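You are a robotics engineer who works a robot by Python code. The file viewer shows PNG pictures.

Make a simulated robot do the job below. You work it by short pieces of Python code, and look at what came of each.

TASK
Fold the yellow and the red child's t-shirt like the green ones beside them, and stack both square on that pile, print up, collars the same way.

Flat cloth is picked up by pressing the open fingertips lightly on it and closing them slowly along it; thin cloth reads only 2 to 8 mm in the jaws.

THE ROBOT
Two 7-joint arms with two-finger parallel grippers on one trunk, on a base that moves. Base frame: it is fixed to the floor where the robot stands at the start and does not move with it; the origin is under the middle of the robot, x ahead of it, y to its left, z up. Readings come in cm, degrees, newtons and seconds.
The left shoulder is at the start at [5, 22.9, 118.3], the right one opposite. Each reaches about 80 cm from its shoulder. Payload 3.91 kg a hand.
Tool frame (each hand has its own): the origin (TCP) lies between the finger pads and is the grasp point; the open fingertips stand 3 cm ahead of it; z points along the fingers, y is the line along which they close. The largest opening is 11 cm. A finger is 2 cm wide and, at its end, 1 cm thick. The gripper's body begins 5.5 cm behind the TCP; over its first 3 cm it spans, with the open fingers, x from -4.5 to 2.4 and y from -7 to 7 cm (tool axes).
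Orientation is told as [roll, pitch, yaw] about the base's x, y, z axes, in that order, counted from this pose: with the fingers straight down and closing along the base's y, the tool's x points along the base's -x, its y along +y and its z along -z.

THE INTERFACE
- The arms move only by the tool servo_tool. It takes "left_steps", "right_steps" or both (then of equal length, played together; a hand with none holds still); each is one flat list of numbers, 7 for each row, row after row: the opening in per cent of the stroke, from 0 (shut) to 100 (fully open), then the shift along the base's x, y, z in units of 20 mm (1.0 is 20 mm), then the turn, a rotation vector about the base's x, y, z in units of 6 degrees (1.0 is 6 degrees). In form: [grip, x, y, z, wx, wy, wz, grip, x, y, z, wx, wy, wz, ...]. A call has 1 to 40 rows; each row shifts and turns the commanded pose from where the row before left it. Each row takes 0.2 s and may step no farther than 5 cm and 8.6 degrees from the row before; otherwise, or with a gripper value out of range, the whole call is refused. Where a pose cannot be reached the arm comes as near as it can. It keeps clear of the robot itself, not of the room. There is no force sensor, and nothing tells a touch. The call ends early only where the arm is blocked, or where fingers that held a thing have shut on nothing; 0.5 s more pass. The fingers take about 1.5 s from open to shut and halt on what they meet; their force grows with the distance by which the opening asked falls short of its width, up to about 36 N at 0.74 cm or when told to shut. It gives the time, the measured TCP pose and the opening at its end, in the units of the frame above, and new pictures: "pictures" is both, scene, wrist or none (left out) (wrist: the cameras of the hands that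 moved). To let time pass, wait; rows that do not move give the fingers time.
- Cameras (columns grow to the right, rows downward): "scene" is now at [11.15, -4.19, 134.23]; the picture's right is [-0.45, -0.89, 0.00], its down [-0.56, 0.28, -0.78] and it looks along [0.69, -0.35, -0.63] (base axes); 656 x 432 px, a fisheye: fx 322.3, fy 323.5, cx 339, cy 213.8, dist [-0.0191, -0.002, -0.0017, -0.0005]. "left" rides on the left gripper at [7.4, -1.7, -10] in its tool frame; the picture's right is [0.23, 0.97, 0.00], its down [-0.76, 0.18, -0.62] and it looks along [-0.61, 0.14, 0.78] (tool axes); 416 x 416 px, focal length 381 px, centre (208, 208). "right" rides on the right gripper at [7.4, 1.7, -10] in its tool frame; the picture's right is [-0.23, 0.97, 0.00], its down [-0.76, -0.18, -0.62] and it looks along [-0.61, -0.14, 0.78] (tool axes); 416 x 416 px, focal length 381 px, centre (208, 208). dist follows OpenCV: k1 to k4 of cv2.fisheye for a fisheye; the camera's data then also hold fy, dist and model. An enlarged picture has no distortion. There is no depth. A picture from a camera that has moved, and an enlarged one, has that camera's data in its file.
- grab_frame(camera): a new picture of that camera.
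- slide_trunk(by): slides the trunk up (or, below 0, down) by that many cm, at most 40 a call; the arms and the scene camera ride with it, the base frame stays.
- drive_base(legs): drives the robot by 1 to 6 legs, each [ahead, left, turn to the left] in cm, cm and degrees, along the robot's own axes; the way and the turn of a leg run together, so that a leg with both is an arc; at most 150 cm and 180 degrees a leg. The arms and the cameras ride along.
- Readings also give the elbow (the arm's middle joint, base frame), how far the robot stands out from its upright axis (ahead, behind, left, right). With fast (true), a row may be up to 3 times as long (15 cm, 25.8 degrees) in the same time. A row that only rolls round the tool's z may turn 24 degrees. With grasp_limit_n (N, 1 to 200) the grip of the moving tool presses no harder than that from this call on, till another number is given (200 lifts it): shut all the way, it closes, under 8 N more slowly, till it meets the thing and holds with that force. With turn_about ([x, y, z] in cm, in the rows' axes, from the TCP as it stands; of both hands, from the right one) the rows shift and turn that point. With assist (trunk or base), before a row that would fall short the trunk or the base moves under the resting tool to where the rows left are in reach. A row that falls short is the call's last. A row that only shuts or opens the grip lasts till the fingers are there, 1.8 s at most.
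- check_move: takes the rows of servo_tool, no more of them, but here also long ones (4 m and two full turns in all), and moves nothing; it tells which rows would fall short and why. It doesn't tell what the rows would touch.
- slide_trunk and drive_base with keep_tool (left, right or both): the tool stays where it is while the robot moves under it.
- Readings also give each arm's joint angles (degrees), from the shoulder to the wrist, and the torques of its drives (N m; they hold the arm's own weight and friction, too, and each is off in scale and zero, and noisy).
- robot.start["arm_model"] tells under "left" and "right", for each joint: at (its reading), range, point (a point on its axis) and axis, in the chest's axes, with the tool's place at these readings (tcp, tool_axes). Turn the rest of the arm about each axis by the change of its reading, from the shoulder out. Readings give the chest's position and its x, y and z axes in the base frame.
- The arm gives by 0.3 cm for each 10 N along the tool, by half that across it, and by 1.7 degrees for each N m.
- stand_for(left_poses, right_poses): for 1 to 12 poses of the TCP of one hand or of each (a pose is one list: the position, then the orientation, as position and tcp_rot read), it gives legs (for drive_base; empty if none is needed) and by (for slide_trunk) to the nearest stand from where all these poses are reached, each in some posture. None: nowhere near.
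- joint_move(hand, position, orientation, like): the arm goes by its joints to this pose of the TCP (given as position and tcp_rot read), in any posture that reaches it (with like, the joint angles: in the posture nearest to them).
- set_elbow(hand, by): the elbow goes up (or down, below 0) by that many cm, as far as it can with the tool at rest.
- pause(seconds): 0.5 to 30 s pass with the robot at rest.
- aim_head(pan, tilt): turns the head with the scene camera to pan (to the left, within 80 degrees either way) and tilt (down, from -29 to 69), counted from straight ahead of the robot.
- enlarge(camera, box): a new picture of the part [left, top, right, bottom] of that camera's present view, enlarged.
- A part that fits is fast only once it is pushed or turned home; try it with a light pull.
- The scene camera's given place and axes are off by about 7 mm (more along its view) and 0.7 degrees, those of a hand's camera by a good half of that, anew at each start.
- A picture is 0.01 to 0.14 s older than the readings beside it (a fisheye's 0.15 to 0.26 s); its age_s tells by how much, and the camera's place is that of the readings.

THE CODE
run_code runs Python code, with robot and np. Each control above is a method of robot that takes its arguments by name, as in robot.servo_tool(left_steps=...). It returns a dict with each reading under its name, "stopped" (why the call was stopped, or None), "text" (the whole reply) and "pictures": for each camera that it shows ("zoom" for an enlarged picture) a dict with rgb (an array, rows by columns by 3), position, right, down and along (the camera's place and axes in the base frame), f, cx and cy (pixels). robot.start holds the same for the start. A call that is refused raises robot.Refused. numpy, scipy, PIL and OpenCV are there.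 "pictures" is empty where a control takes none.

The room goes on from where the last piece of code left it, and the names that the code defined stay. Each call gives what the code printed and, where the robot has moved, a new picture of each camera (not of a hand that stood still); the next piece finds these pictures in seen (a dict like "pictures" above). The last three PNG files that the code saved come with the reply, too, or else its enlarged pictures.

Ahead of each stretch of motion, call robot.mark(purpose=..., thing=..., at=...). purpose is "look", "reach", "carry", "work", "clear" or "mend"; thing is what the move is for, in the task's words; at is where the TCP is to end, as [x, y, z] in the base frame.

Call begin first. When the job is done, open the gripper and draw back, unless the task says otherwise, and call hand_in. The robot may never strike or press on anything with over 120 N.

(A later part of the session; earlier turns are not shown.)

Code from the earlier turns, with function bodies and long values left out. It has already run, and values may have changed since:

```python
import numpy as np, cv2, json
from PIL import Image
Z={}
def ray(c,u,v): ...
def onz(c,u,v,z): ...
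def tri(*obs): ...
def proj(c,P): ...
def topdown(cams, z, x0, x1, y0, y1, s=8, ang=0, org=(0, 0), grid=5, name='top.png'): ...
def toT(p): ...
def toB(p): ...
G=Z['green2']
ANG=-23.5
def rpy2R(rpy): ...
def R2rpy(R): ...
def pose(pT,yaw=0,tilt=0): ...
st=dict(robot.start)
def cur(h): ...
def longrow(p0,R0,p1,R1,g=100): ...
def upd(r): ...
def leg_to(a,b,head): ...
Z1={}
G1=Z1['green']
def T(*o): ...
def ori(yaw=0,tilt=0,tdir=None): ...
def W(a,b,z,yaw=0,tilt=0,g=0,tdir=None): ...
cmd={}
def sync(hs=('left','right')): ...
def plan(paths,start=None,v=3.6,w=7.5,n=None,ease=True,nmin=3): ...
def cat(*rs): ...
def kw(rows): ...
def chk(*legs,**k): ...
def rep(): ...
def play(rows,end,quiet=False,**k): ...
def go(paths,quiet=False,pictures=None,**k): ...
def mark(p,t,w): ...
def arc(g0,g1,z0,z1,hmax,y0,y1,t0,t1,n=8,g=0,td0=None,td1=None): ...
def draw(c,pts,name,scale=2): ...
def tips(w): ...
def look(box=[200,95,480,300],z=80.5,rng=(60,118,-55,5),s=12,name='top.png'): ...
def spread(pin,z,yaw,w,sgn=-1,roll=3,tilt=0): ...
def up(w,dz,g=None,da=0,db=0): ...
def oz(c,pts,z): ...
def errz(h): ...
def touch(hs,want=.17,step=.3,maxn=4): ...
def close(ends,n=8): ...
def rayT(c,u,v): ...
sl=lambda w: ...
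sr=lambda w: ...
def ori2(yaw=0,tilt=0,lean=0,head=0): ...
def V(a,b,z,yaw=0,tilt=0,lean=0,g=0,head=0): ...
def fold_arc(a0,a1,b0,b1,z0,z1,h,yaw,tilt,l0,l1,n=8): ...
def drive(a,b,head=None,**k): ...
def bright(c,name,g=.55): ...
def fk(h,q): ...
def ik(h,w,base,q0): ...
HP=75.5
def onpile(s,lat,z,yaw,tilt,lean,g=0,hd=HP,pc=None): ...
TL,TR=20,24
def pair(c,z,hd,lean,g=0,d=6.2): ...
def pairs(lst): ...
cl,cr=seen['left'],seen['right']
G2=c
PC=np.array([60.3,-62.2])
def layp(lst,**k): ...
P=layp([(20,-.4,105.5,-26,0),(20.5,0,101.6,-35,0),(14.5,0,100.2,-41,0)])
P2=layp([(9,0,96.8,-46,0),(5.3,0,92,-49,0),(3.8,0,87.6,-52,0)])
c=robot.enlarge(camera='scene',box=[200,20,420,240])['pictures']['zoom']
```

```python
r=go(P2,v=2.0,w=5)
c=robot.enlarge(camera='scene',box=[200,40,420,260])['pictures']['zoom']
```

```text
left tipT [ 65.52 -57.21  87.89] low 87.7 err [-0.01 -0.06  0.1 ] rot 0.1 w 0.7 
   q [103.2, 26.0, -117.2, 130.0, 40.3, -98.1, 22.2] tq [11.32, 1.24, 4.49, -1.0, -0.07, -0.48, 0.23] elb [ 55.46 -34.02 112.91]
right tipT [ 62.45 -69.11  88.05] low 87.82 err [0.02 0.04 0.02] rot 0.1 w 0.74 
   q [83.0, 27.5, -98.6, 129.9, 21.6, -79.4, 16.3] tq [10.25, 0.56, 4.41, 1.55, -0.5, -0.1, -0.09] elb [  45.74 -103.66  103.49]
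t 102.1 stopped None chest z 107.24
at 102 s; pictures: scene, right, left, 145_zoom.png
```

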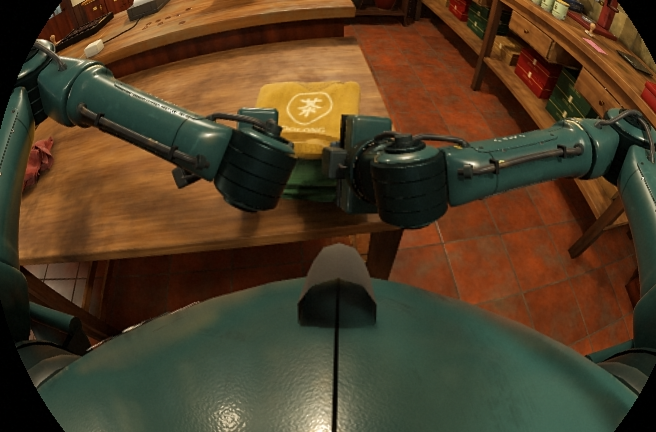

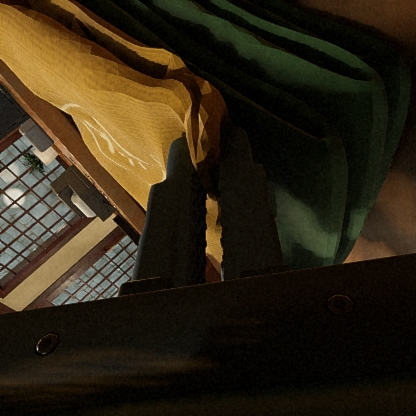

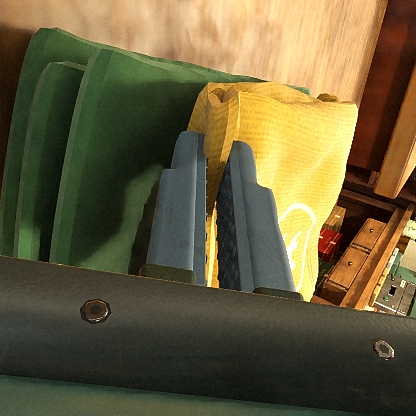

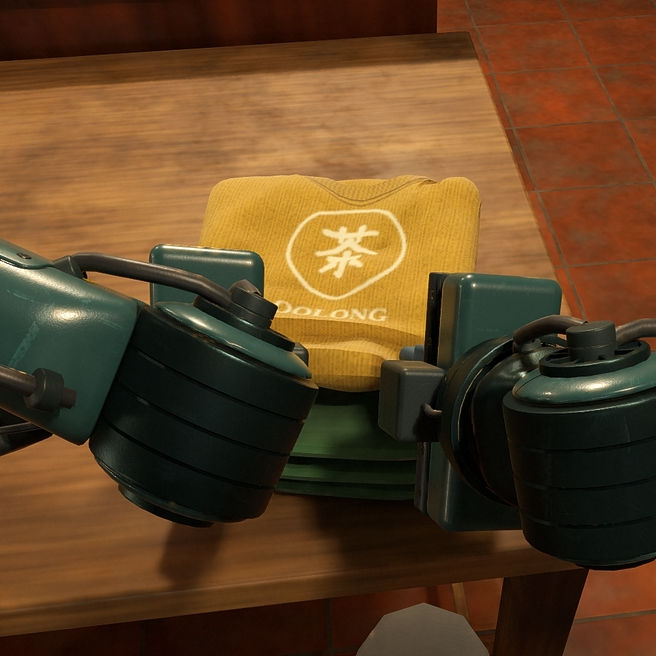

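```python
cl,cr=seen['left'],seen['right']
def sl_(p,hd=HP):
    u=np.array([np.cos(np.radians(hd-90)),np.sin(np.radians(hd-90))]);v=np.array([-u[1],u[0]])
    d=np.array(p[:2])-PC; return np.array([d@u,d@v,p[2]])
x,e_=T((cl,357,104),(c,220,182)); print(sl_(x),e_)
for z in (86,87,88,89):
    print(z,[sl_(p).round(1).tolist() for p in oz(c,[(218,183),(477,184),(300,176),(425,178),(350,392),(345,255)],z)])
print('green',[sl_(p).round(1).tolist() for p in oz(G2,[(63,540),(340,568),(128,351),(365,372),(185,346),(322,361),(222,445)],85.2)])
print('greenwrist',[sl_(p).round(1).tolist() for p in oz(cl,[(100,45),(255,80),(50,255)],85.3)])
c1=robot.enlarge(camera='left',box=[170,20,400,250])['pictures']['zoom']
```

```text
[19.91  9.17 88.79] [0.43, 0.43]
86 [[23.6, 10.5, 86.0], [25.7, -8.7, 86.0], [25.2, 4.6, 86.0], [26.0, -4.8, 86.0], [3.4, -2.9, 86.0], [16.2, -0.4, 86.0]]
87 [[22.0, 9.9, 87.0], [24.1, -8.8, 87.0], [23.6, 4.2, 87.0], [24.4, -5.0, 87.0], [2.4, -3.1, 87.0], [14.9, -0.7, 87.0]]
88 [[20.5, 9.3, 88.0], [22.5, -8.9, 88.0], [22.0, 3.7, 88.0], [22.8, -5.2, 88.0], [1.4, -3.4, 88.0], [13.5, -1.0, 88.0]]
89 [[19.0, 8.6, 89.0], [20.9, -9.0, 89.0], [20.4, 3.2, 89.0], [21.2, -5.3, 89.0], [0.5, -3.6, 89.0], [12.2, -1.3, 89.0]]
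green [[0.2, 8.6, 85.2], [-0.1, -8.6, 85.2], [19.4, 9.6, 85.2], [18.9, -8.4, 85.2], [20.5, 5.4, 85.2], [19.8, -5.1, 85.2], [9.8, 0.5, 85.2]]
greenwrist [[0.1, 9.0, 85.3], [11.2, 9.3, 85.3], [-1.0, 1.7, 85.3]]
at 103 s; pictures: 147_zoom.png
```

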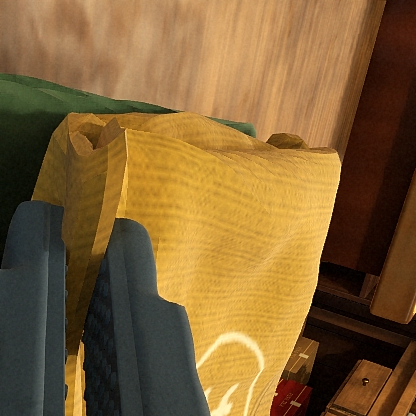

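```python
P=layp([(2.2,0,87.3,-54,0)])
P2=layp([(2.0,0,87.5,-54,2.6)])
P3=layp([(-1.0,0,88.3,-52,2.8),(-2.5,0,92,-42,3)])
P3['left'][1]=onpile(-2.5,8,92,-180,TL,-42,3);P3['right'][1]=onpile(-2.0,-8,92,0,TR,-40,3)
chk(P,P2,P3)
r1,e1=plan(P,n=3,ease=False)
r=play(r1,e1,quiet=True)
mark('clear','yellow t-shirt',P3['left'][-1])
r2,e2=plan(P2,n=4,ease=False); r3,e3=plan(P3,start=e2,v=1.8,w=5)
r=play(cat(r2,r3),e3)
c=robot.enlarge(camera='scene',box=[200,40,420,260])['pictures']['zoom']
```

```text
every row is in reach
left tipT [ 59.89 -53.86  92.24] low 92.01 err [ 0.01 -0.03  0.01] rot 0.3 w 2.85 
   q [110.0, 33.7, -107.4, 140.7, 59.4, -101.3, 16.4] tq [11.6, 1.3, 4.91, -1.39, -0.39, -0.49, 0.26] elb [ 53.32 -30.03 115.89]
right tipT [ 56.35 -69.45  92.31] low 92.03 err [-0.01 -0.    0.03] rot 0.3 w 2.81 
   q [86.4, 29.7, -85.7, 138.6, 45.1, -86.0, 16.5] tq [9.64, -0.2, 4.31, 0.27, -0.88, 0.2, -0.01] elb [  45.3  -104.71  105.7 ]
t 112.2 stopped None chest z 107.27
at 112 s; pictures: scene, right, left, 151_zoom.png
```

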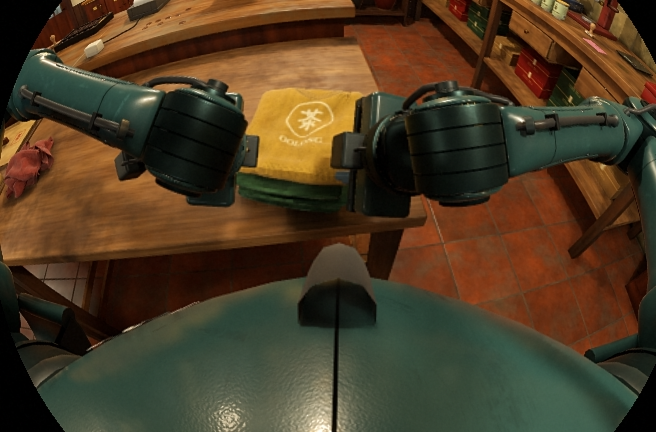

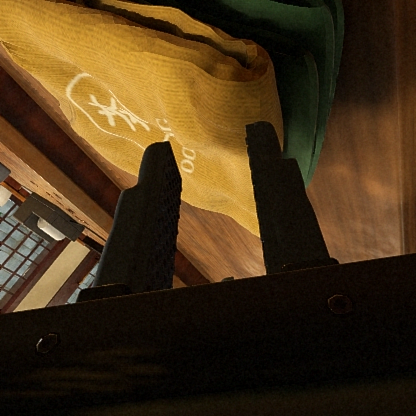

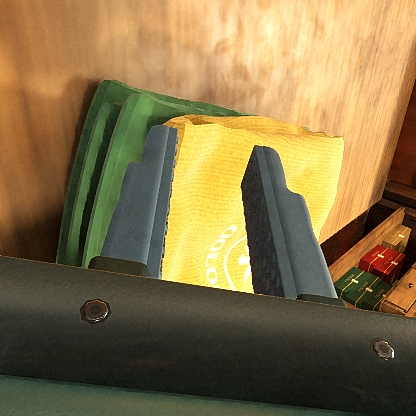

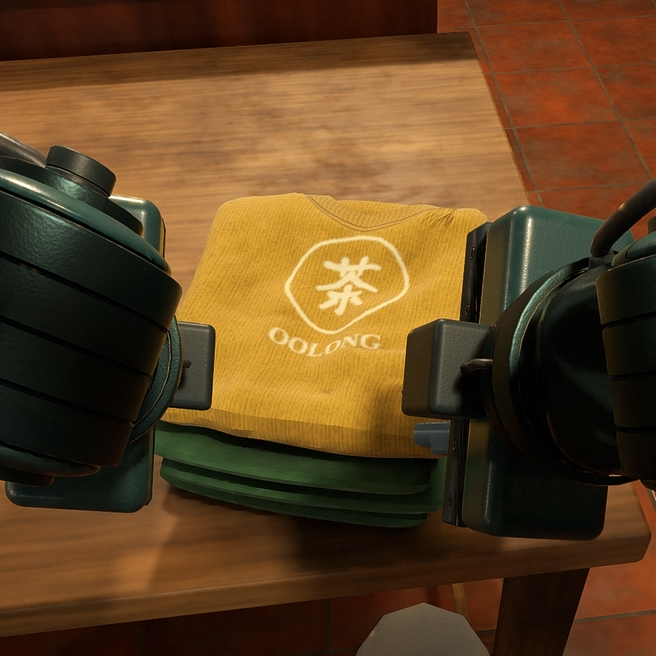

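```python
cl,cr=seen['left'],seen['right']
a=topdown([G2],81,50,90,-82,-46,s=14,ang=ANG,grid=5,name=None)
b=topdown([c],81,50,90,-82,-46,s=14,ang=ANG,grid=5,name=None)
Image.fromarray(np.hstack([a,b])).save('w.png')
print('before',[sl_(p).round(1).tolist() for p in oz(G2,[(80,575),(200,603),(330,610)],80.8)])
print('now',[sl_(p).round(1).tolist() for p in oz(c,[(163,480),(290,520),(425,525)],80.8)])
print('top green now',[sl_(p).round(1).tolist() for p in oz(c,[(160,447),(290,470),(425,487)],85.0)])
for z in (87,88):print(z,'yellow',[sl_(p).round(1).tolist() for p in oz(c,[(225,202),(483,212),(160,415),(300,440),(425,450),(345,285)],z)])
x,e_=T((cl,343,138),(c,225,203)); print(sl_(x),e_)
c1=robot.enlarge(camera='right',box=[0,0,360,260])['pictures']['zoom']; bright(c1,'w2.png')
```

```text
before [[1.0, 8.9, 80.8], [-0.4, 0.5, 80.8], [0.1, -8.0, 80.8]]
now [[-0.5, 8.8, 80.8], [-2.6, 0.2, 80.8], [-2.1, -8.0, 80.8]]
top green now [[-1.3, 7.6, 85.0], [-2.1, -0.3, 85.0], [-2.4, -8.0, 85.0]]
87 yellow [[19.8, 8.8, 87.0], [20.8, -9.5, 87.0], [-0.6, 7.2, 87.0], [-1.5, -1.0, 87.0], [-1.4, -7.9, 87.0], [11.8, -1.2, 87.0]]
88 yellow [[18.4, 8.2, 88.0], [19.3, -9.5, 88.0], [-1.5, 6.7, 88.0], [-2.4, -1.3, 88.0], [-2.3, -8.0, 88.0], [10.6, -1.5, 88.0]]
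[18.48  8.35 88.15] [0.29, 0.29]
at 112 s; pictures: w.png, w2.png
```

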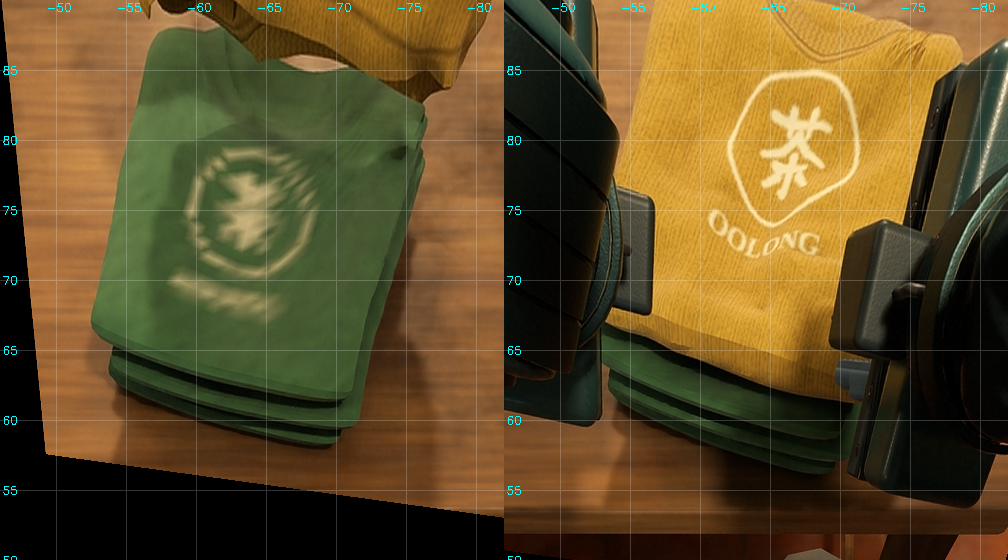

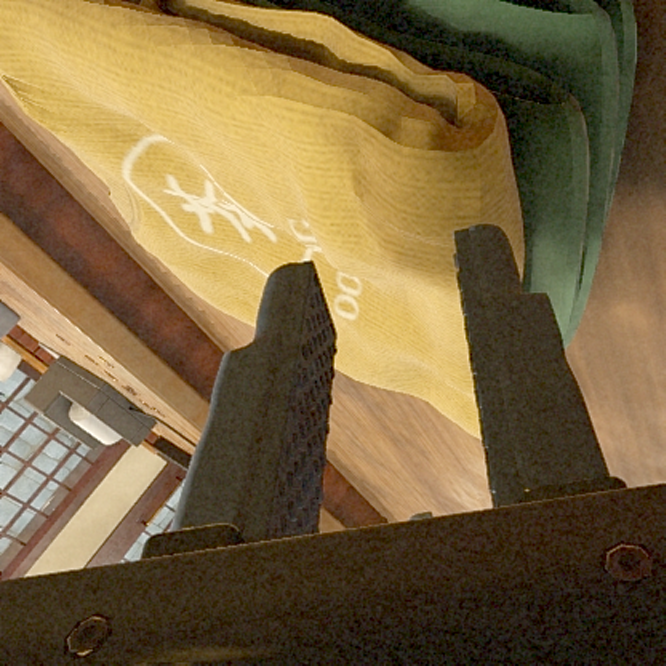

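```python
def RF(x,y,z,yaw=0,tilt=0,lean=0,g=0):
    """waypoint given in the robot's own axes"""
    bx,by,hd=st['robot x, y, heading']; o=toT([bx,by]); d=hd-ANG
    c_,s_=np.cos(np.radians(d)),np.sin(np.radians(d))
    return V(o[0]+c_*x-s_*y,o[1]+s_*x+c_*y,z,yaw,tilt,lean,g,head=d)
P=dict(left=[RF(41,20,99,-88,28,0,4),RF(42,33,104,-70,10,0,5)],right=[RF(39,-8,99,75,28,0,4),RF(40,-20,104,50,10,0,5)])
chk(P)
mark('clear','yellow t-shirt',P['left'][-1])
r=go(P)
Yp=robot.enlarge(camera='scene',box=[215,60,400,245])['pictures']['zoom']
Image.fromarray(Yp['rgb']).save('w.png')
```

```text
every row is in reach
left tipT [ 64.11 -36.8  104.08] low 104.02 err [ 0.06 -0.03  0.02] rot 0.2 w 4.96 
   q [121.4, 67.7, -92.9, 107.2, 103.0, -103.6, -29.0] tq [10.01, -3.12, 5.68, -2.23, -0.03, 0.09, 0.28] elb [ 41.36 -15.91 114.29]
right tipT [ 54.84 -89.02 104.11] low 104.01 err [-0.04 -0.01  0.01] rot 0.2 w 4.88 
   q [112.1, 50.3, -79.8, 114.3, 105.4, -104.4, 16.5] tq [9.09, -1.64, 4.48, -1.68, -0.27, 0.2, 0.02] elb [  35.9  -112.41  115.6 ]
t 114.6 stopped None chest z 107.26
at 115 s; pictures: scene, right, left, w.png
```

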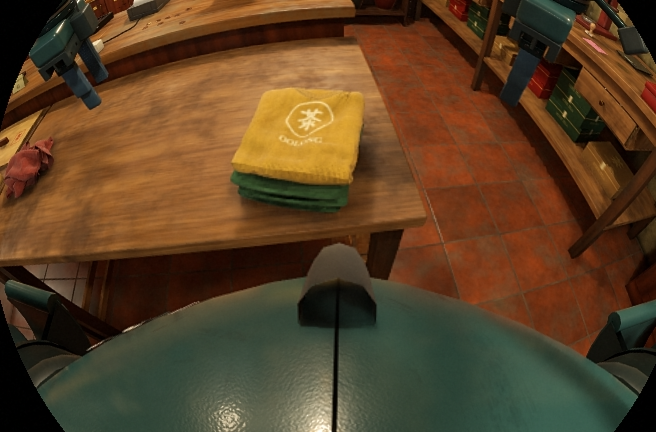

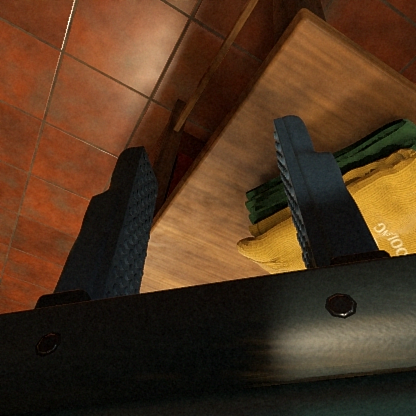

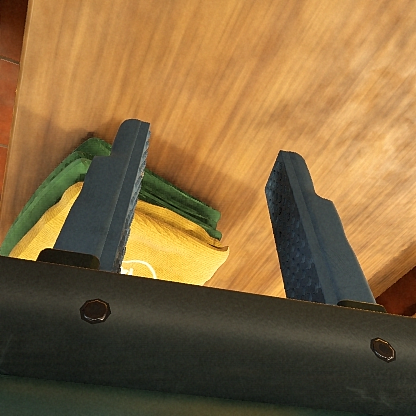

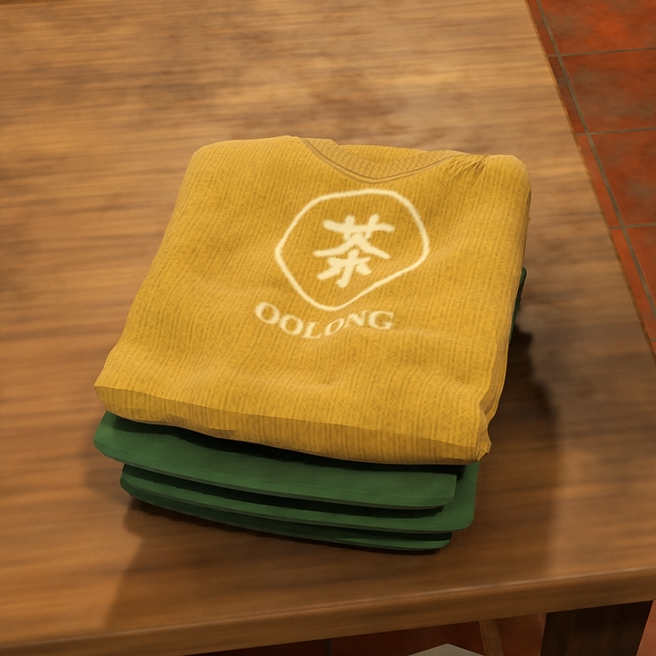

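```python
cl,cr=seen['left'],seen['right']
c1=robot.enlarge(camera='right',box=[225,100,416,291])['pictures']['zoom']
c2=robot.enlarge(camera='left',box=[130,150,260,290])['pictures']['zoom']
a=(255*(c1['rgb']/255.)**.7).astype(np.uint8)
Image.fromarray(cv2.resize(np.hstack([a,c2['rgb']]),None,fx=1.7,fy=1.7,interpolation=cv2.INTER_CUBIC)).save('w.png')
print(sl_(T((cl,229,247),(Yp,205,146))[0]), sl_(T((cr,238,243),(Yp,525,165))[0]))
print([sl_(p).round(1).tolist() for p in oz(cl,[(220,212),(221,238)],82)])
print([sl_(p).round(1).tolist() for p in oz(cr,[(246,193),(252,222),(238,243)],84)])
```

```text
[18.73  8.32 87.36] [17.57 -9.71 89.18]
[[17.6, 9.1, 82.0], [21.1, 5.3, 82.0]]
[[15.6, -11.0, 84.0], [18.4, -6.8, 84.0], [22.7, -4.8, 84.0]]
at 115 s; pictures: w.png
```

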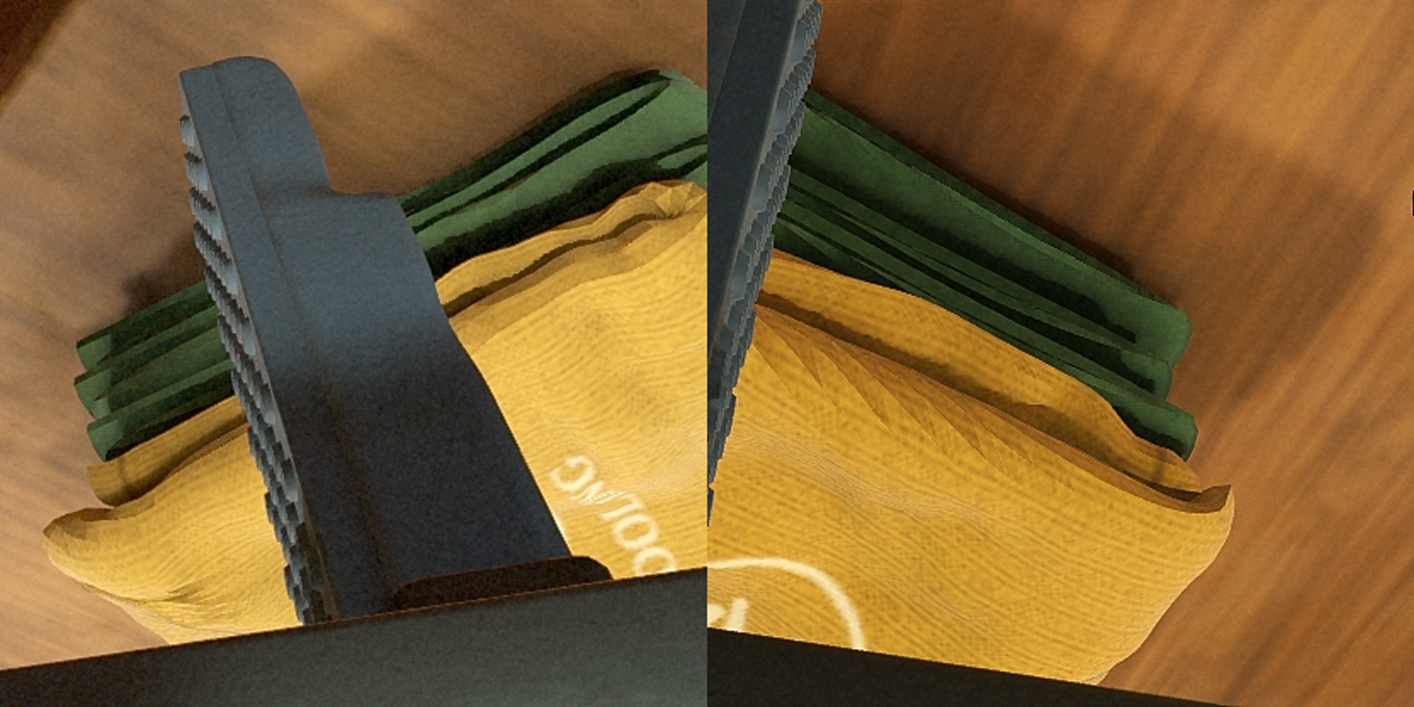

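```python
mark('reach','red t-shirt',V(84,14,95))
drive(35,-9)
r=upd(robot.slide_trunk(by=13)); sync(); rep()
Rz=robot.enlarge(camera='scene',box=[165,140,285,260])['pictures']['zoom']
```

```text
base [34.65 -8.88] -23.3 None
left tipT [ 77.09  24.05 116.98] low 116.92 err [0. 0. 0.] rot 0.0 w 4.96 
   q [121.3, 67.7, -92.9, 107.4, 102.8, -103.5, -28.8] tq [10.54, -3.15, 6.23, -2.7, 0.15, 0.02, 0.19] elb [ 51.67  41.66 127.29]
right tipT [ 75.08 -28.93 117.01] low 116.91 err [0. 0. 0.] rot 0.0 w 4.88 
   q [112.0, 50.3, -79.8, 114.3, 105.1, -104.3, 16.5] tq [9.89, -2.55, 4.64, -2.06, -0.03, -0.01, -0.05] elb [ 59.53 -54.7  128.6 ]
t 122.2 stopped None chest z 120.27
at 122 s; pictures: scene, right, left, 162_zoom.png
```

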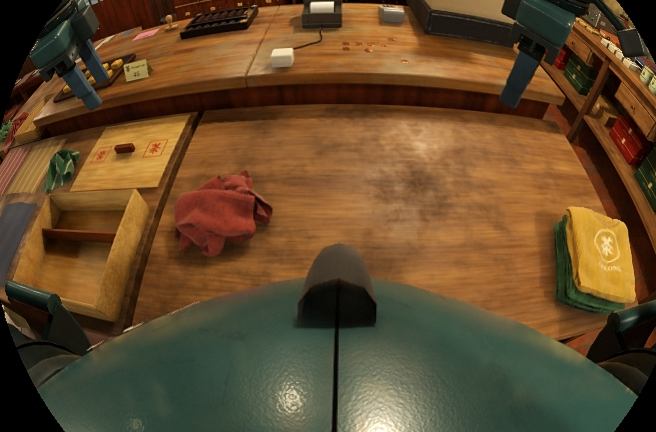

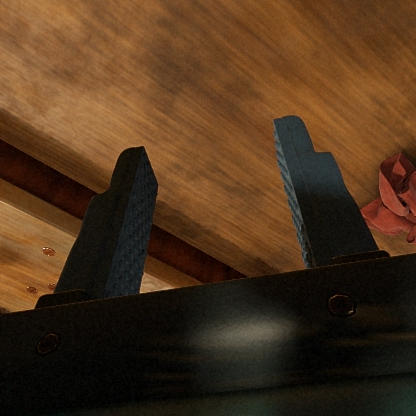

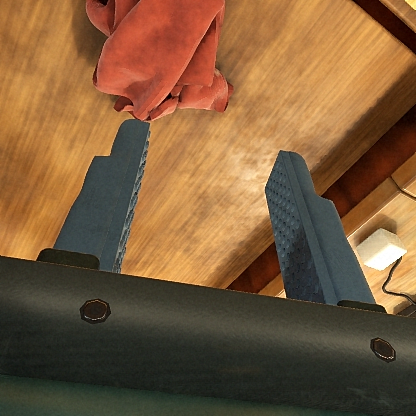

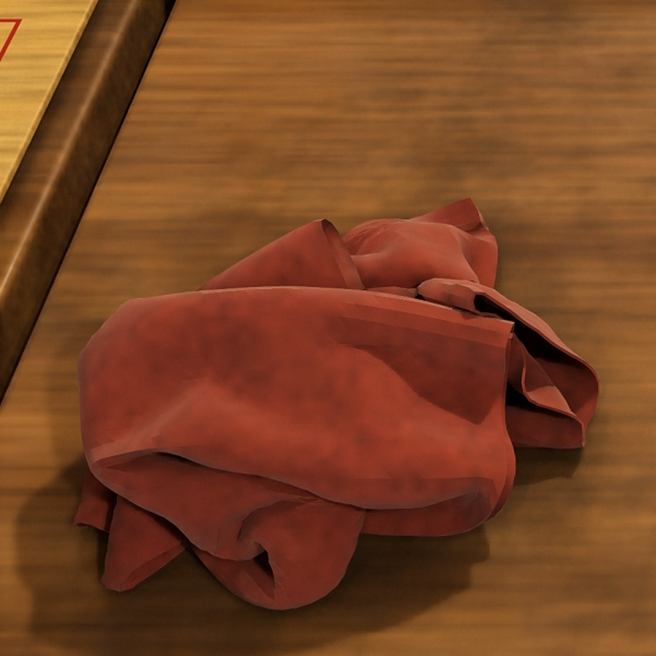

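```python
S2=dict(seen)
Ra=robot.enlarge(camera='scene',box=[228,168,280,240])['pictures']['zoom']
Rl=robot.enlarge(camera='left',box=[80,0,240,140])['pictures']['zoom']
Rr=robot.enlarge(camera='right',box=[326,145,416,250])['pictures']['zoom']
bright(Ra,'w.png',.7);bright(Rl,'w2.png',1);bright(Rr,'w3.png',.6)
```

```text
at 122 s; pictures: w.png, w2.png, w3.png
```

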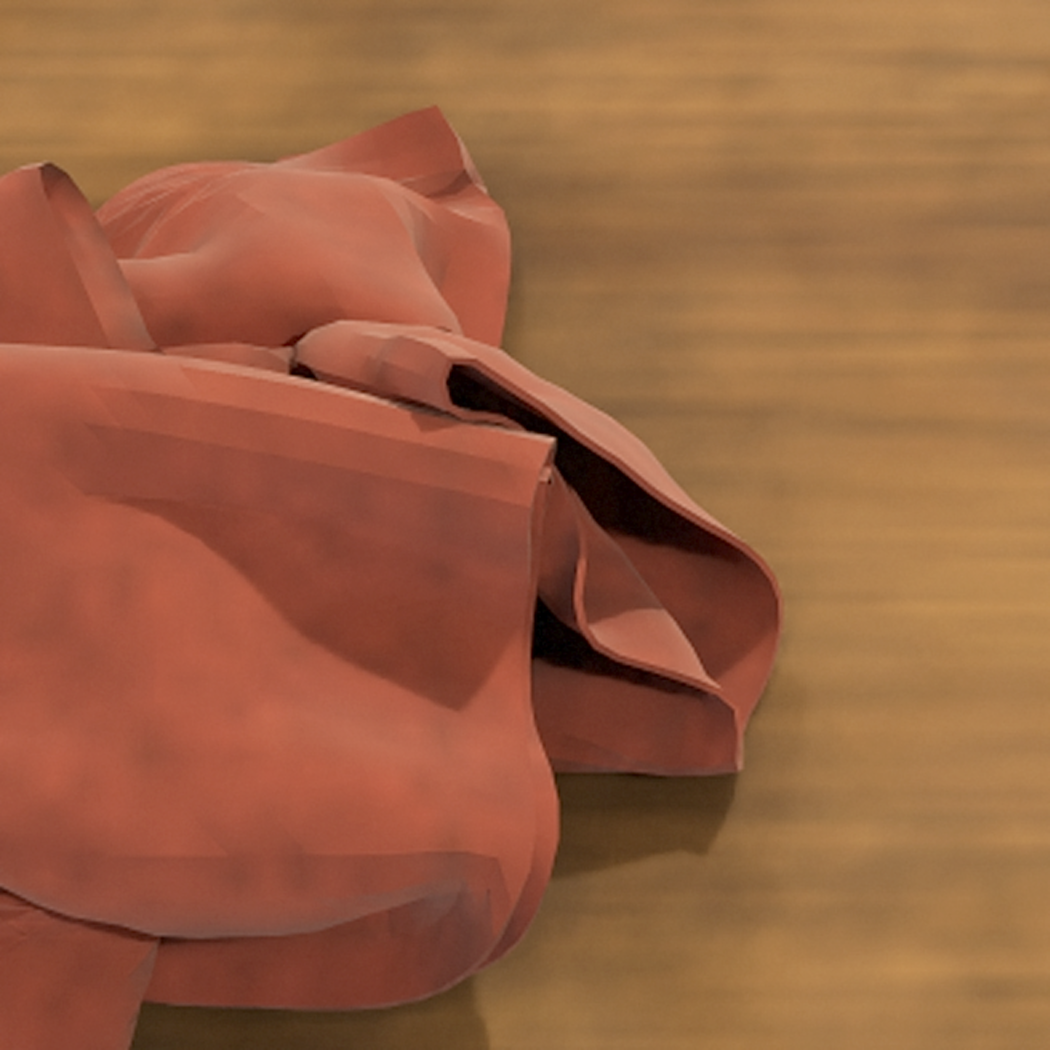

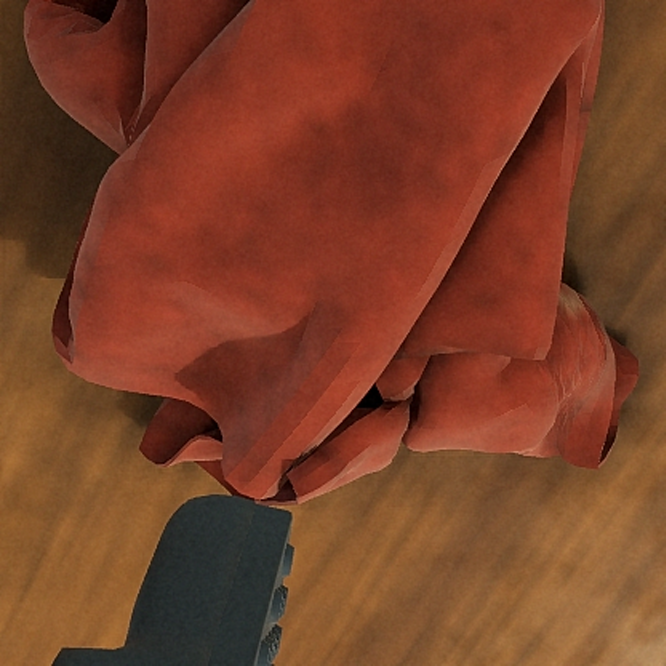

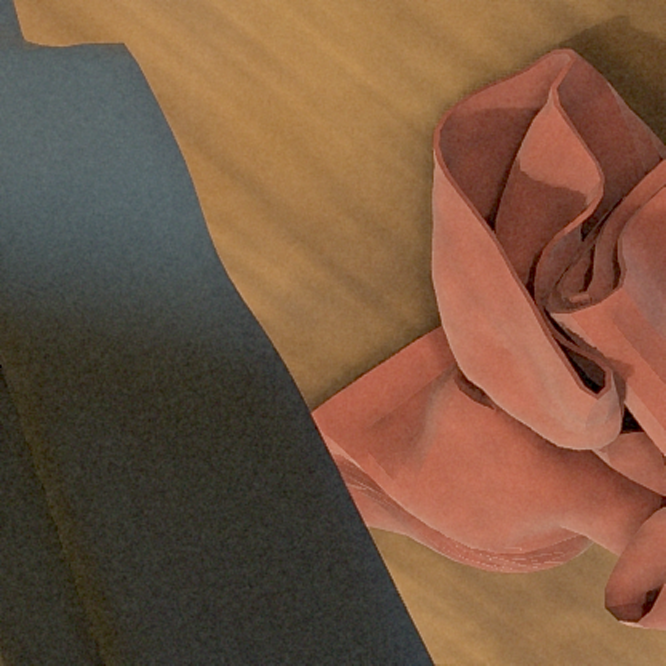

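```python
k=1.6
print('corner',T((Ra,556/k,437/k),(Rl,265/k,497/k),(Rr,552/k,318/k)),T((Ra,556/k,437/k),(Z1['red'],505,255)),T((Ra,556/k,437/k),(Z['red'],463,238)))
print('sleeve top corner',T((Ra,452/k,368/k),(Rr,605/k,390/k)))
print('sleeve low corner',T((Ra,742/k,768/k),(Rr,570/k,52/k),(Rl,145/k,445/k)))
print('far-left corner',T((Ra,45/k,165/k),(Rl,545/k,358/k),(Rr,610/k,605/k)))
print('far corner',T((Ra,437/k,106/k),(Rl,598/k,467/k)))
def curve_tri(cA,ptsA,cB,polyB):
    polyB=np.array(polyB,float); t=np.linspace(0,len(polyB)-1,300)
    Bp=np.c_[np.interp(t,range(len(polyB)),polyB[:,0]),np.interp(t,range(len(polyB)),polyB[:,1])]
    for u,v in ptsA:
        best=min((tri((cA,u,v),(cB,*b)) for b in Bp),key=lambda x:x[1][0]); print('  ',(round(u),round(v)),toT(best[0]),best[1])
print('seam');curve_tri(Ra,[(x/k,y/k) for x,y in[(500,427),(400,402),(300,377),(160,352),(20,346)]],Rl,np.array([(270,495),(285,470),(340,425),(400,345),(470,225),(560,80),(600,20)])/k)
print('hem');curve_tri(Ra,[(x/k,y/k) for x,y in[(535,500),(530,600),(532,720),(550,800)]],Rl,np.array([(250,495),(222,468),(222,440),(205,408),(160,395),(75,372),(55,345)])/k)
```

```text
corner (array([83.67,  7.79, 86.01]), [0.93, 0.49, 1.06]) (array([83.65,  7.16, 85.23]), [0.04, 0.04]) (array([83.45,  7.03, 85.35]), [0.09, 0.09])
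sleeve top corner (array([83.3 ,  8.29, 88.55]), [0.84, 0.84])
sleeve low corner (array([80.54,  5.36, 81.44]), [1.0, 0.97, 0.33])
far-left corner (array([88.16, 16.25, 87.23]), [0.78, 0.42, 0.91])
far corner (array([94.4 , 11.96, 80.94]), [0.18, 0.18])
seam
   (312, 267) [83.58  8.   85.45] [0.04, 0.04]
   (250, 251) [83.19  9.18 86.64] [0.0, 0.0]
   (188, 236) [83.38 10.65 87.01] [0.0, 0.0]
   (100, 220) [83.91 12.92 86.98] [0.0, 0.0]
   (12, 216) [84.12 15.16 86.86] [0.0, 0.0]
hem
   (334, 312) [82.8   7.49 84.65] [0.0, 0.0]
   (331, 375) [82.05  7.82 83.  ] [0.0, 0.0]
   (332, 450) [80.53  7.82 81.82] [0.0, 0.0]
   (344, 500) [79.18  7.39 81.55] [0.0, 0.0]
at 122 s; pictures: none, as the robot has not moved
```

```python
A_,B_,C_=Rz,Z1['red'],Z['red']
print('corner',T((A_,514,323),(B_,505,255),(C_,463,238)))
print('sleeve top',T((A_,476,297),(B_,463,231),(C_,430,208)))
print('sleeve low',T((A_,584,447),(B_,585,369),(C_,526,371)))
print('dent',T((A_,478,423),(B_,463,348),(C_,412,330)))
print('near bend',T((A_,495,483),(B_,468,405),(C_,452,362)))
print('farleft corner',T((A_,325,219),(B_,337,159),(C_,270,158)))
print('far corner',T((A_,472,198),(B_,516,141),(C_,386,179)))
print('nearleft',T((A_,118,590),(B_,128,501)),T((A_,76,524),(B_,98,441)))
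print('seam');curve_tri(A_,[(480,316),(440,306),(400,298),(350,291),(290,287)],C_,[(463,238),(420,225),(380,217),(330,209),(290,204),(210,206)])
print('hem');curve_tri(A_,[(509,345),(505,380),(505,420),(511,450)],C_,[(463,238),(460,265),(453,300),(451,332),(462,350),(468,368)])
_=topdown([Rz],85,68,100,-2,30,s=26,ang=ANG,grid=2,name='w.png')
```

```text
corner (array([83.49,  7.04, 85.35]), [0.09, 0.1, 0.11])
sleeve top (array([83.72,  8.33, 86.79]), [0.09, 0.09, 0.1])
sleeve low (array([80.61,  4.65, 80.26]), [0.11, 0.15, 0.16])
dent (array([80.19,  8.98, 82.82]), [0.29, 0.08, 0.21])
near bend (array([76.58,  7.2 , 83.81]), [0.06, 0.05, 0.1])
farleft corner (array([87.92, 15.5 , 86.91]), [0.06, 0.09, 0.07])
far corner (array([93.79, 11.36, 81.88]), [0.1, 0.1, 0.11])
nearleft (array([73.76, 23.03, 80.14]), [0.09, 0.09]) (array([76.61, 25.48, 80.55]), [0.06, 0.06])
seam
   (480, 316) [83.29  8.36 86.01] [0.0, 0.0]
   (440, 306) [83.57  9.99 86.33] [0.0, 0.0]
   (400, 298) [83.78 11.61 86.59] [0.0, 0.0]
   (350, 291) [83.86 13.59 86.95] [0.0, 0.0]
   (290, 287) [84.07 16.09 86.95] [0.01, 0.01]
hem
   (509, 345) [81.57  6.84 86.29] [0.0, 0.0]
   (505, 380) [80.6  7.1 85.2] [0.0, 0.0]
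   (505, 420) [80.11  7.5  83.02] [0.0, 0.0]
   (511, 450) [78.62  7.03 82.99] [0.0, 0.0]
at 122 s; pictures: w.png
```

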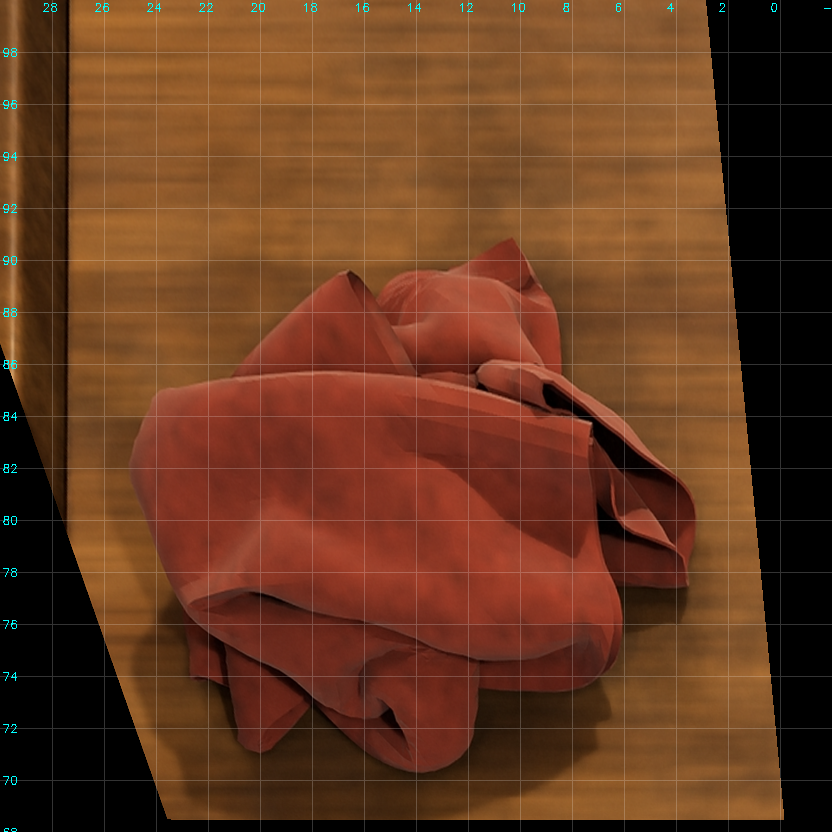

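```python
P=dict(left=[V(81,16,101,-85,3,0,4.5),V(82.8,12.8,90.5,-90,0,0,4)])
mark('reach','red t-shirt',V(82.8,12.8,85,-90))
r=go(P)
c1=robot.enlarge(camera='left',box=[60,0,360,300])['pictures']['zoom']; bright(c1,'w.png',.9)
```

```text
left tipT [82.85 12.71 90.54] low 90.54 err [ 0.05 -0.09  0.04] rot 0.2 w 4.03 
   q [92.0, 44.8, -106.3, 96.5, 89.8, -75.2, -38.4] tq [14.19, 1.56, 6.42, -0.74, 0.1, 0.04, 0.24] elb [ 63.31  34.2  120.3 ]
right tipT [ 75.08 -28.91 117.11] low 117.01 err [0.   0.02 0.1 ] rot 0.0 w 4.88 
   q [112.3, 50.1, -79.6, 114.0, 105.4, -104.6, 16.4] tq [9.36, -1.98, 4.27, -1.64, -0.2, 0.13, -0.01] elb [ 59.51 -54.6  128.51]
t 124.7 stopped None chest z 120.03
at 125 s; pictures: scene, left, w.png
```

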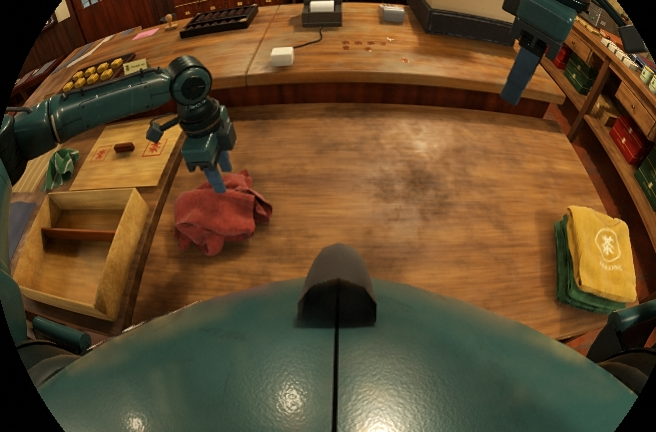

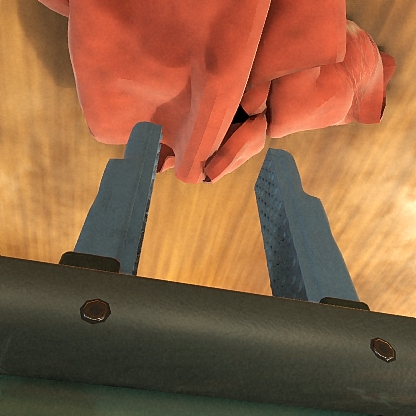

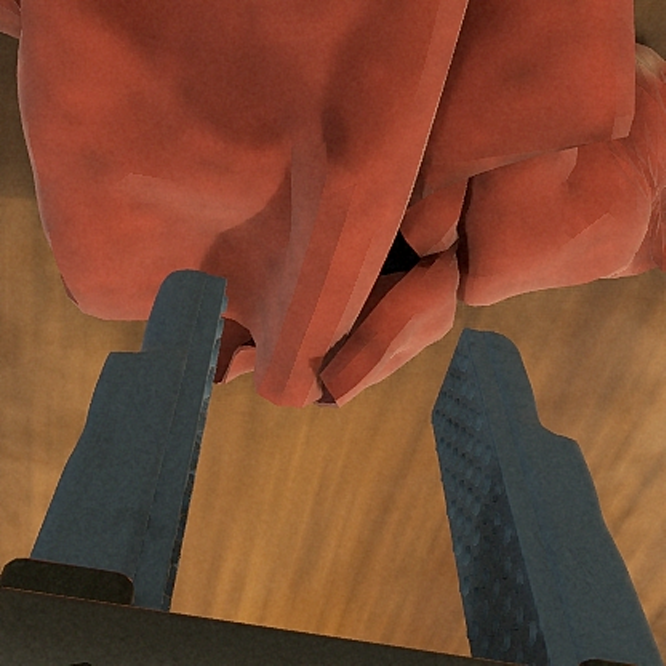

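```python
print('farleft corner',T((c1,628/k,137/k),(Rl,545/k,358/k)),T((c1,628/k,137/k),(Rz,325,219)))
print('hole right',T((c1,418/k,258/k),(Rl,385/k,401/k)))
print('junction',T((c1,458/k,245/k),(Rl,412/k,400/k)),T((c1,458/k,245/k),(Ra,295/k,350/k)))
print('sleeve top',T((c1,338/k,403/k),(Rl,297/k,501/k)),T((c1,338/k,403/k),(Ra,452/k,362/k)))
print('seam');curve_tri(Rz,[(480,316),(440,306),(400,298),(350,291),(290,287)],c1,np.array([(318,400),(322,368),(350,330),(390,245),(420,160),(470,0)])/k)
print(oz(c1,np.array([(350,330),(390,245),(420,160),(470,0),(458,250),(455,180)])/k,86.7))
```

```text
farleft corner (array([88.55, 15.93, 85.33]), [0.02, 0.02]) (array([88.38, 16.  , 86.11]), [0.18, 0.18])
hole right (array([84.74, 12.83, 86.48]), [0.05, 0.05])
junction (array([85.79, 12.83, 85.34]), [0.01, 0.01]) (array([86.26, 12.18, 83.97]), [0.13, 0.13])
sleeve top (array([83.86,  9.05, 87.04]), [0.01, 0.01]) (array([84.02,  8.6 , 86.46]), [0.08, 0.08])
seam
   (480, 316) [83.51  8.47 85.73] [0.0, 0.0]
   (440, 306) [83.48  9.94 86.43] [0.0, 0.0]
   (400, 298) [83.9  11.68 86.44] [0.0, 0.0]
   (350, 291) [84.08 13.72 86.68] [0.0, 0.0]
   (290, 287) [84.12 16.13 86.9 ] [0.0, 0.0]
[[83.71 10.84 86.7 ]
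 [84.04 13.02 86.7 ]
 [84.14 14.89 86.7 ]
 [84.18 17.81 86.7 ]
 [85.48 13.24 86.7 ]
 [84.94 14.67 86.7 ]]
at 125 s; pictures: none, as the robot has not moved
```

```python
P=dict(left=[V(83.0,13.9,87,-90,0,0,3.9),V(82.9,13.9,85.1,-90,0,0,3.8),V(81.3,13.5,85.0,-90,0,0,2.4),V(80.9,11.5,84.7,-90,0,0,2.0),V(80.9,9.6,84.3,-90,0,0,2.0)])
r=go(P,v=1.0,w=5)
c1=robot.enlarge(camera='left',box=[80,20,340,280])['pictures']['zoom']; bright(c1,'w.png',.9)
c2=robot.enlarge(camera='scene',box=[200,150,290,240])['pictures']['zoom']; bright(c2,'w2.png',.8)
```

```text
left tipT [80.91  9.55 84.38] low 84.38 err [ 0.01 -0.05  0.08] rot 0.2 w 1.96 
   q [84.8, 40.3, -108.3, 96.9, 83.0, -69.2, -31.5] tq [14.14, 1.27, 6.39, -0.55, 0.17, -0.12, 0.26] elb [ 64.7   32.27 117.3 ]
right tipT [ 75.08 -28.91 117.1 ] low 117.0 err [0.   0.02 0.09] rot 0.0 w 4.88 
   q [112.1, 50.2, -79.7, 114.2, 105.2, -104.4, 16.4] tq [9.71, -2.18, 4.43, -1.86, -0.16, 0.1, -0.01] elb [ 59.49 -54.59 128.61]
t 127.8 stopped None chest z 120.25
at 128 s; pictures: scene, left, w.png, w2.png
```

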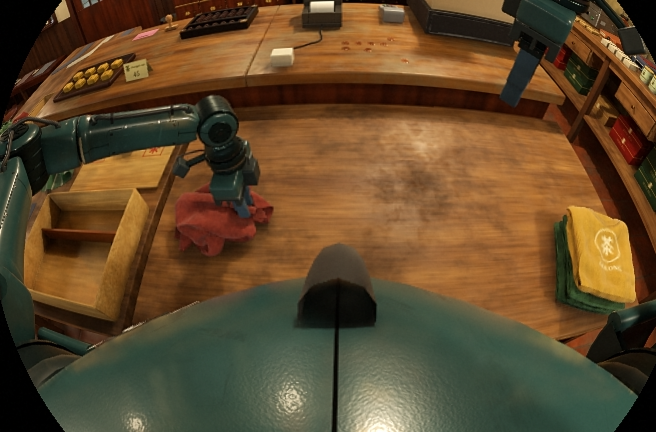

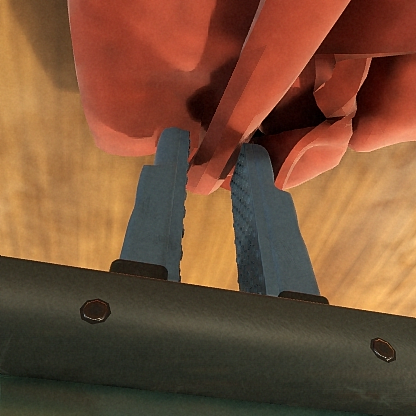

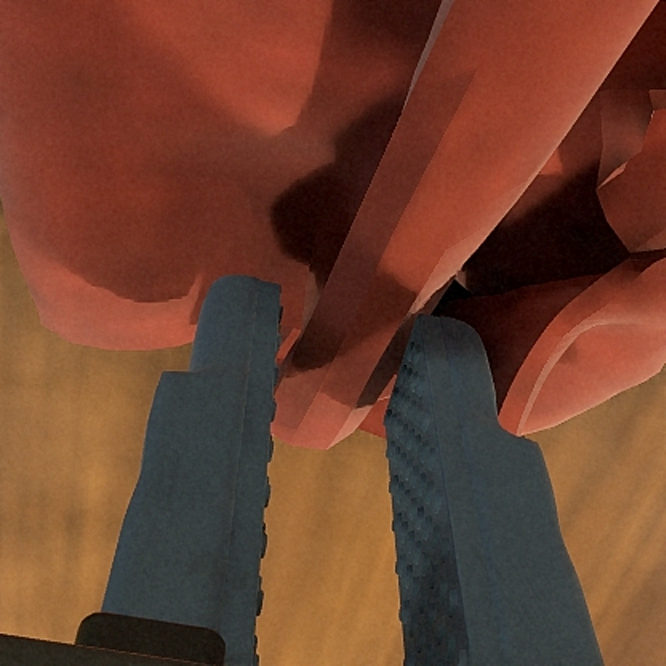

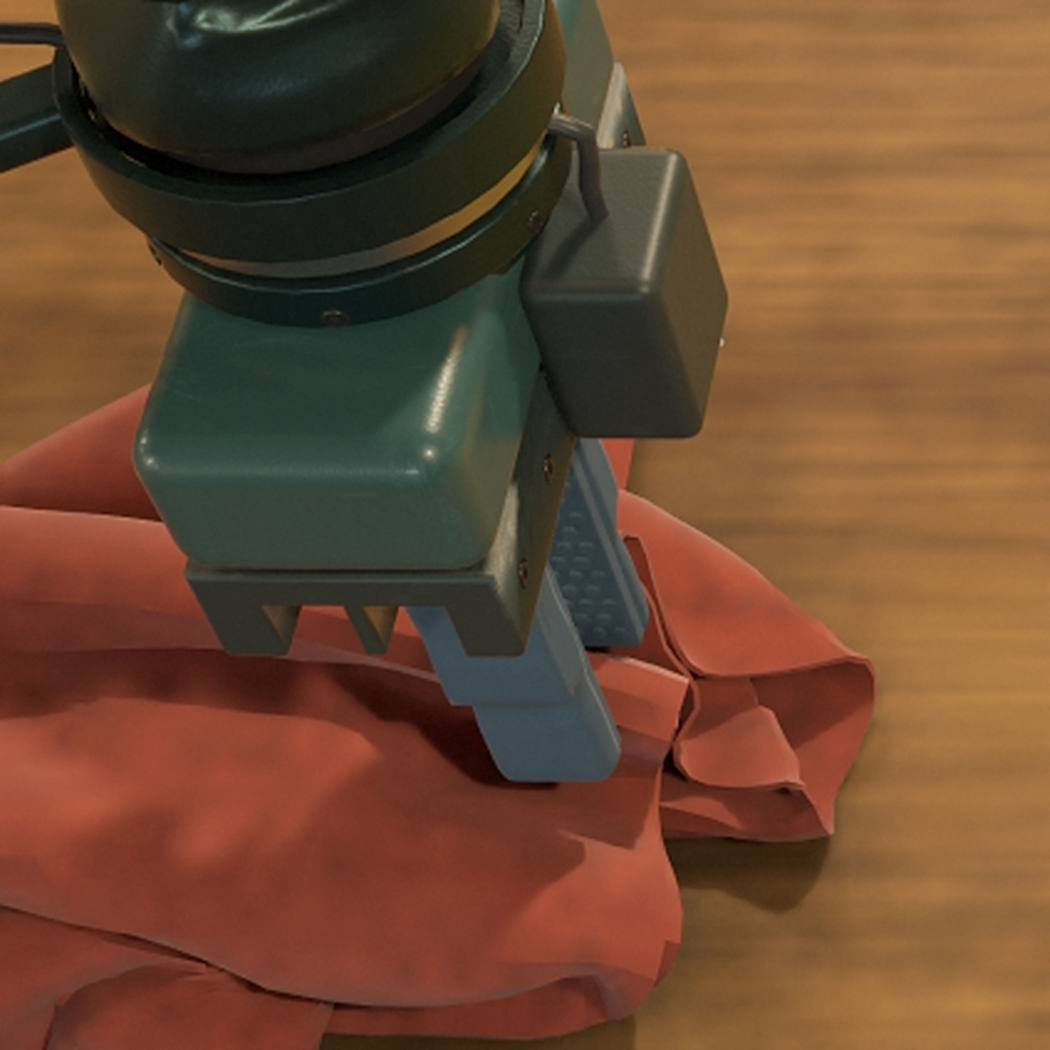

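```python
x,e_=T((c2,688/k,680/k),(c1,328/k,448/k)); print(x,e_)
print('tips in scene',[np.round(np.array(proj(c2,p))*k) for p in tips(cmd['left'])])
```

```text
[81.56  6.97 83.83] [0.15, 0.15]
tips in scene [array([570., 747.]), array([470., 747.]), array([588., 658.]), array([491., 658.])]
at 128 s; pictures: none, as the robot has not moved
```

```python
r1,e1=plan(dict(left=[V(80.9,9.3,83.2,-90,0,0,2.2)]),n=2,ease=False)
r2,e2=plan(dict(left=[V(80.7,9.3,83.2,-90,0,0,0)]),start=e1,n=4,ease=False)
r2={h:np.vstack([x,np.zeros((2,7))]) for h,x in r2.items()}
r=play(cat(r1,r2),e2)
mark('work','red t-shirt',V(80,5,96,-90))
r=go(dict(left=[V(80.5,8.5,88,-90),V(80.5,7,96,-90)]),v=2.5)
c2=robot.enlarge(camera='scene',box=[150,110,310,270])['pictures']['zoom']; bright(c2,'w2.png',.8)
```

```text
left tipT [80.69  9.24 83.29] low 83.29 err [-0.01 -0.06  0.09] rot 0.2 w 0.37 
   q [83.5, 39.6, -108.6, 96.4, 82.0, -68.2, -30.9] tq [14.08, 1.91, 6.16, -0.46, 0.18, -0.02, 0.23] elb [ 64.83  32.   116.8 ]
right tipT [ 75.08 -28.91 117.09] low 116.99 err [0.   0.02 0.08] rot 0.0 w 4.88 
   q [112.1, 50.2, -79.7, 114.2, 105.2, -104.4, 16.4] tq [9.55, -1.97, 4.34, -1.87, -0.15, 0.07, -0.01] elb [ 59.49 -54.59 128.61]
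t 130.4 stopped None chest z 120.25
left tipT [80.47  6.93 96.05] low 96.05 err [-0.03 -0.07  0.05] rot 0.1 w 0.37 
   q [96.3, 40.1, -101.8, 102.8, 93.0, -81.6, -27.9] tq [14.0, 0.76, 6.65, -1.42, 0.22, -0.06, 0.21] elb [ 64.87  32.13 122.4 ]
right tipT [ 75.08 -28.91 117.09] low 116.99 err [0.   0.02 0.08] rot 0.0 w 4.88 
   q [112.2, 50.1, -79.7, 114.1, 105.4, -104.5, 16.4] tq [9.52, -1.74, 4.47, -1.93, -0.15, 0.08, -0.02] elb [ 59.51 -54.6  128.49]
t 132.5 stopped None chest z 120.09
at 133 s; pictures: scene, left, w2.png
```

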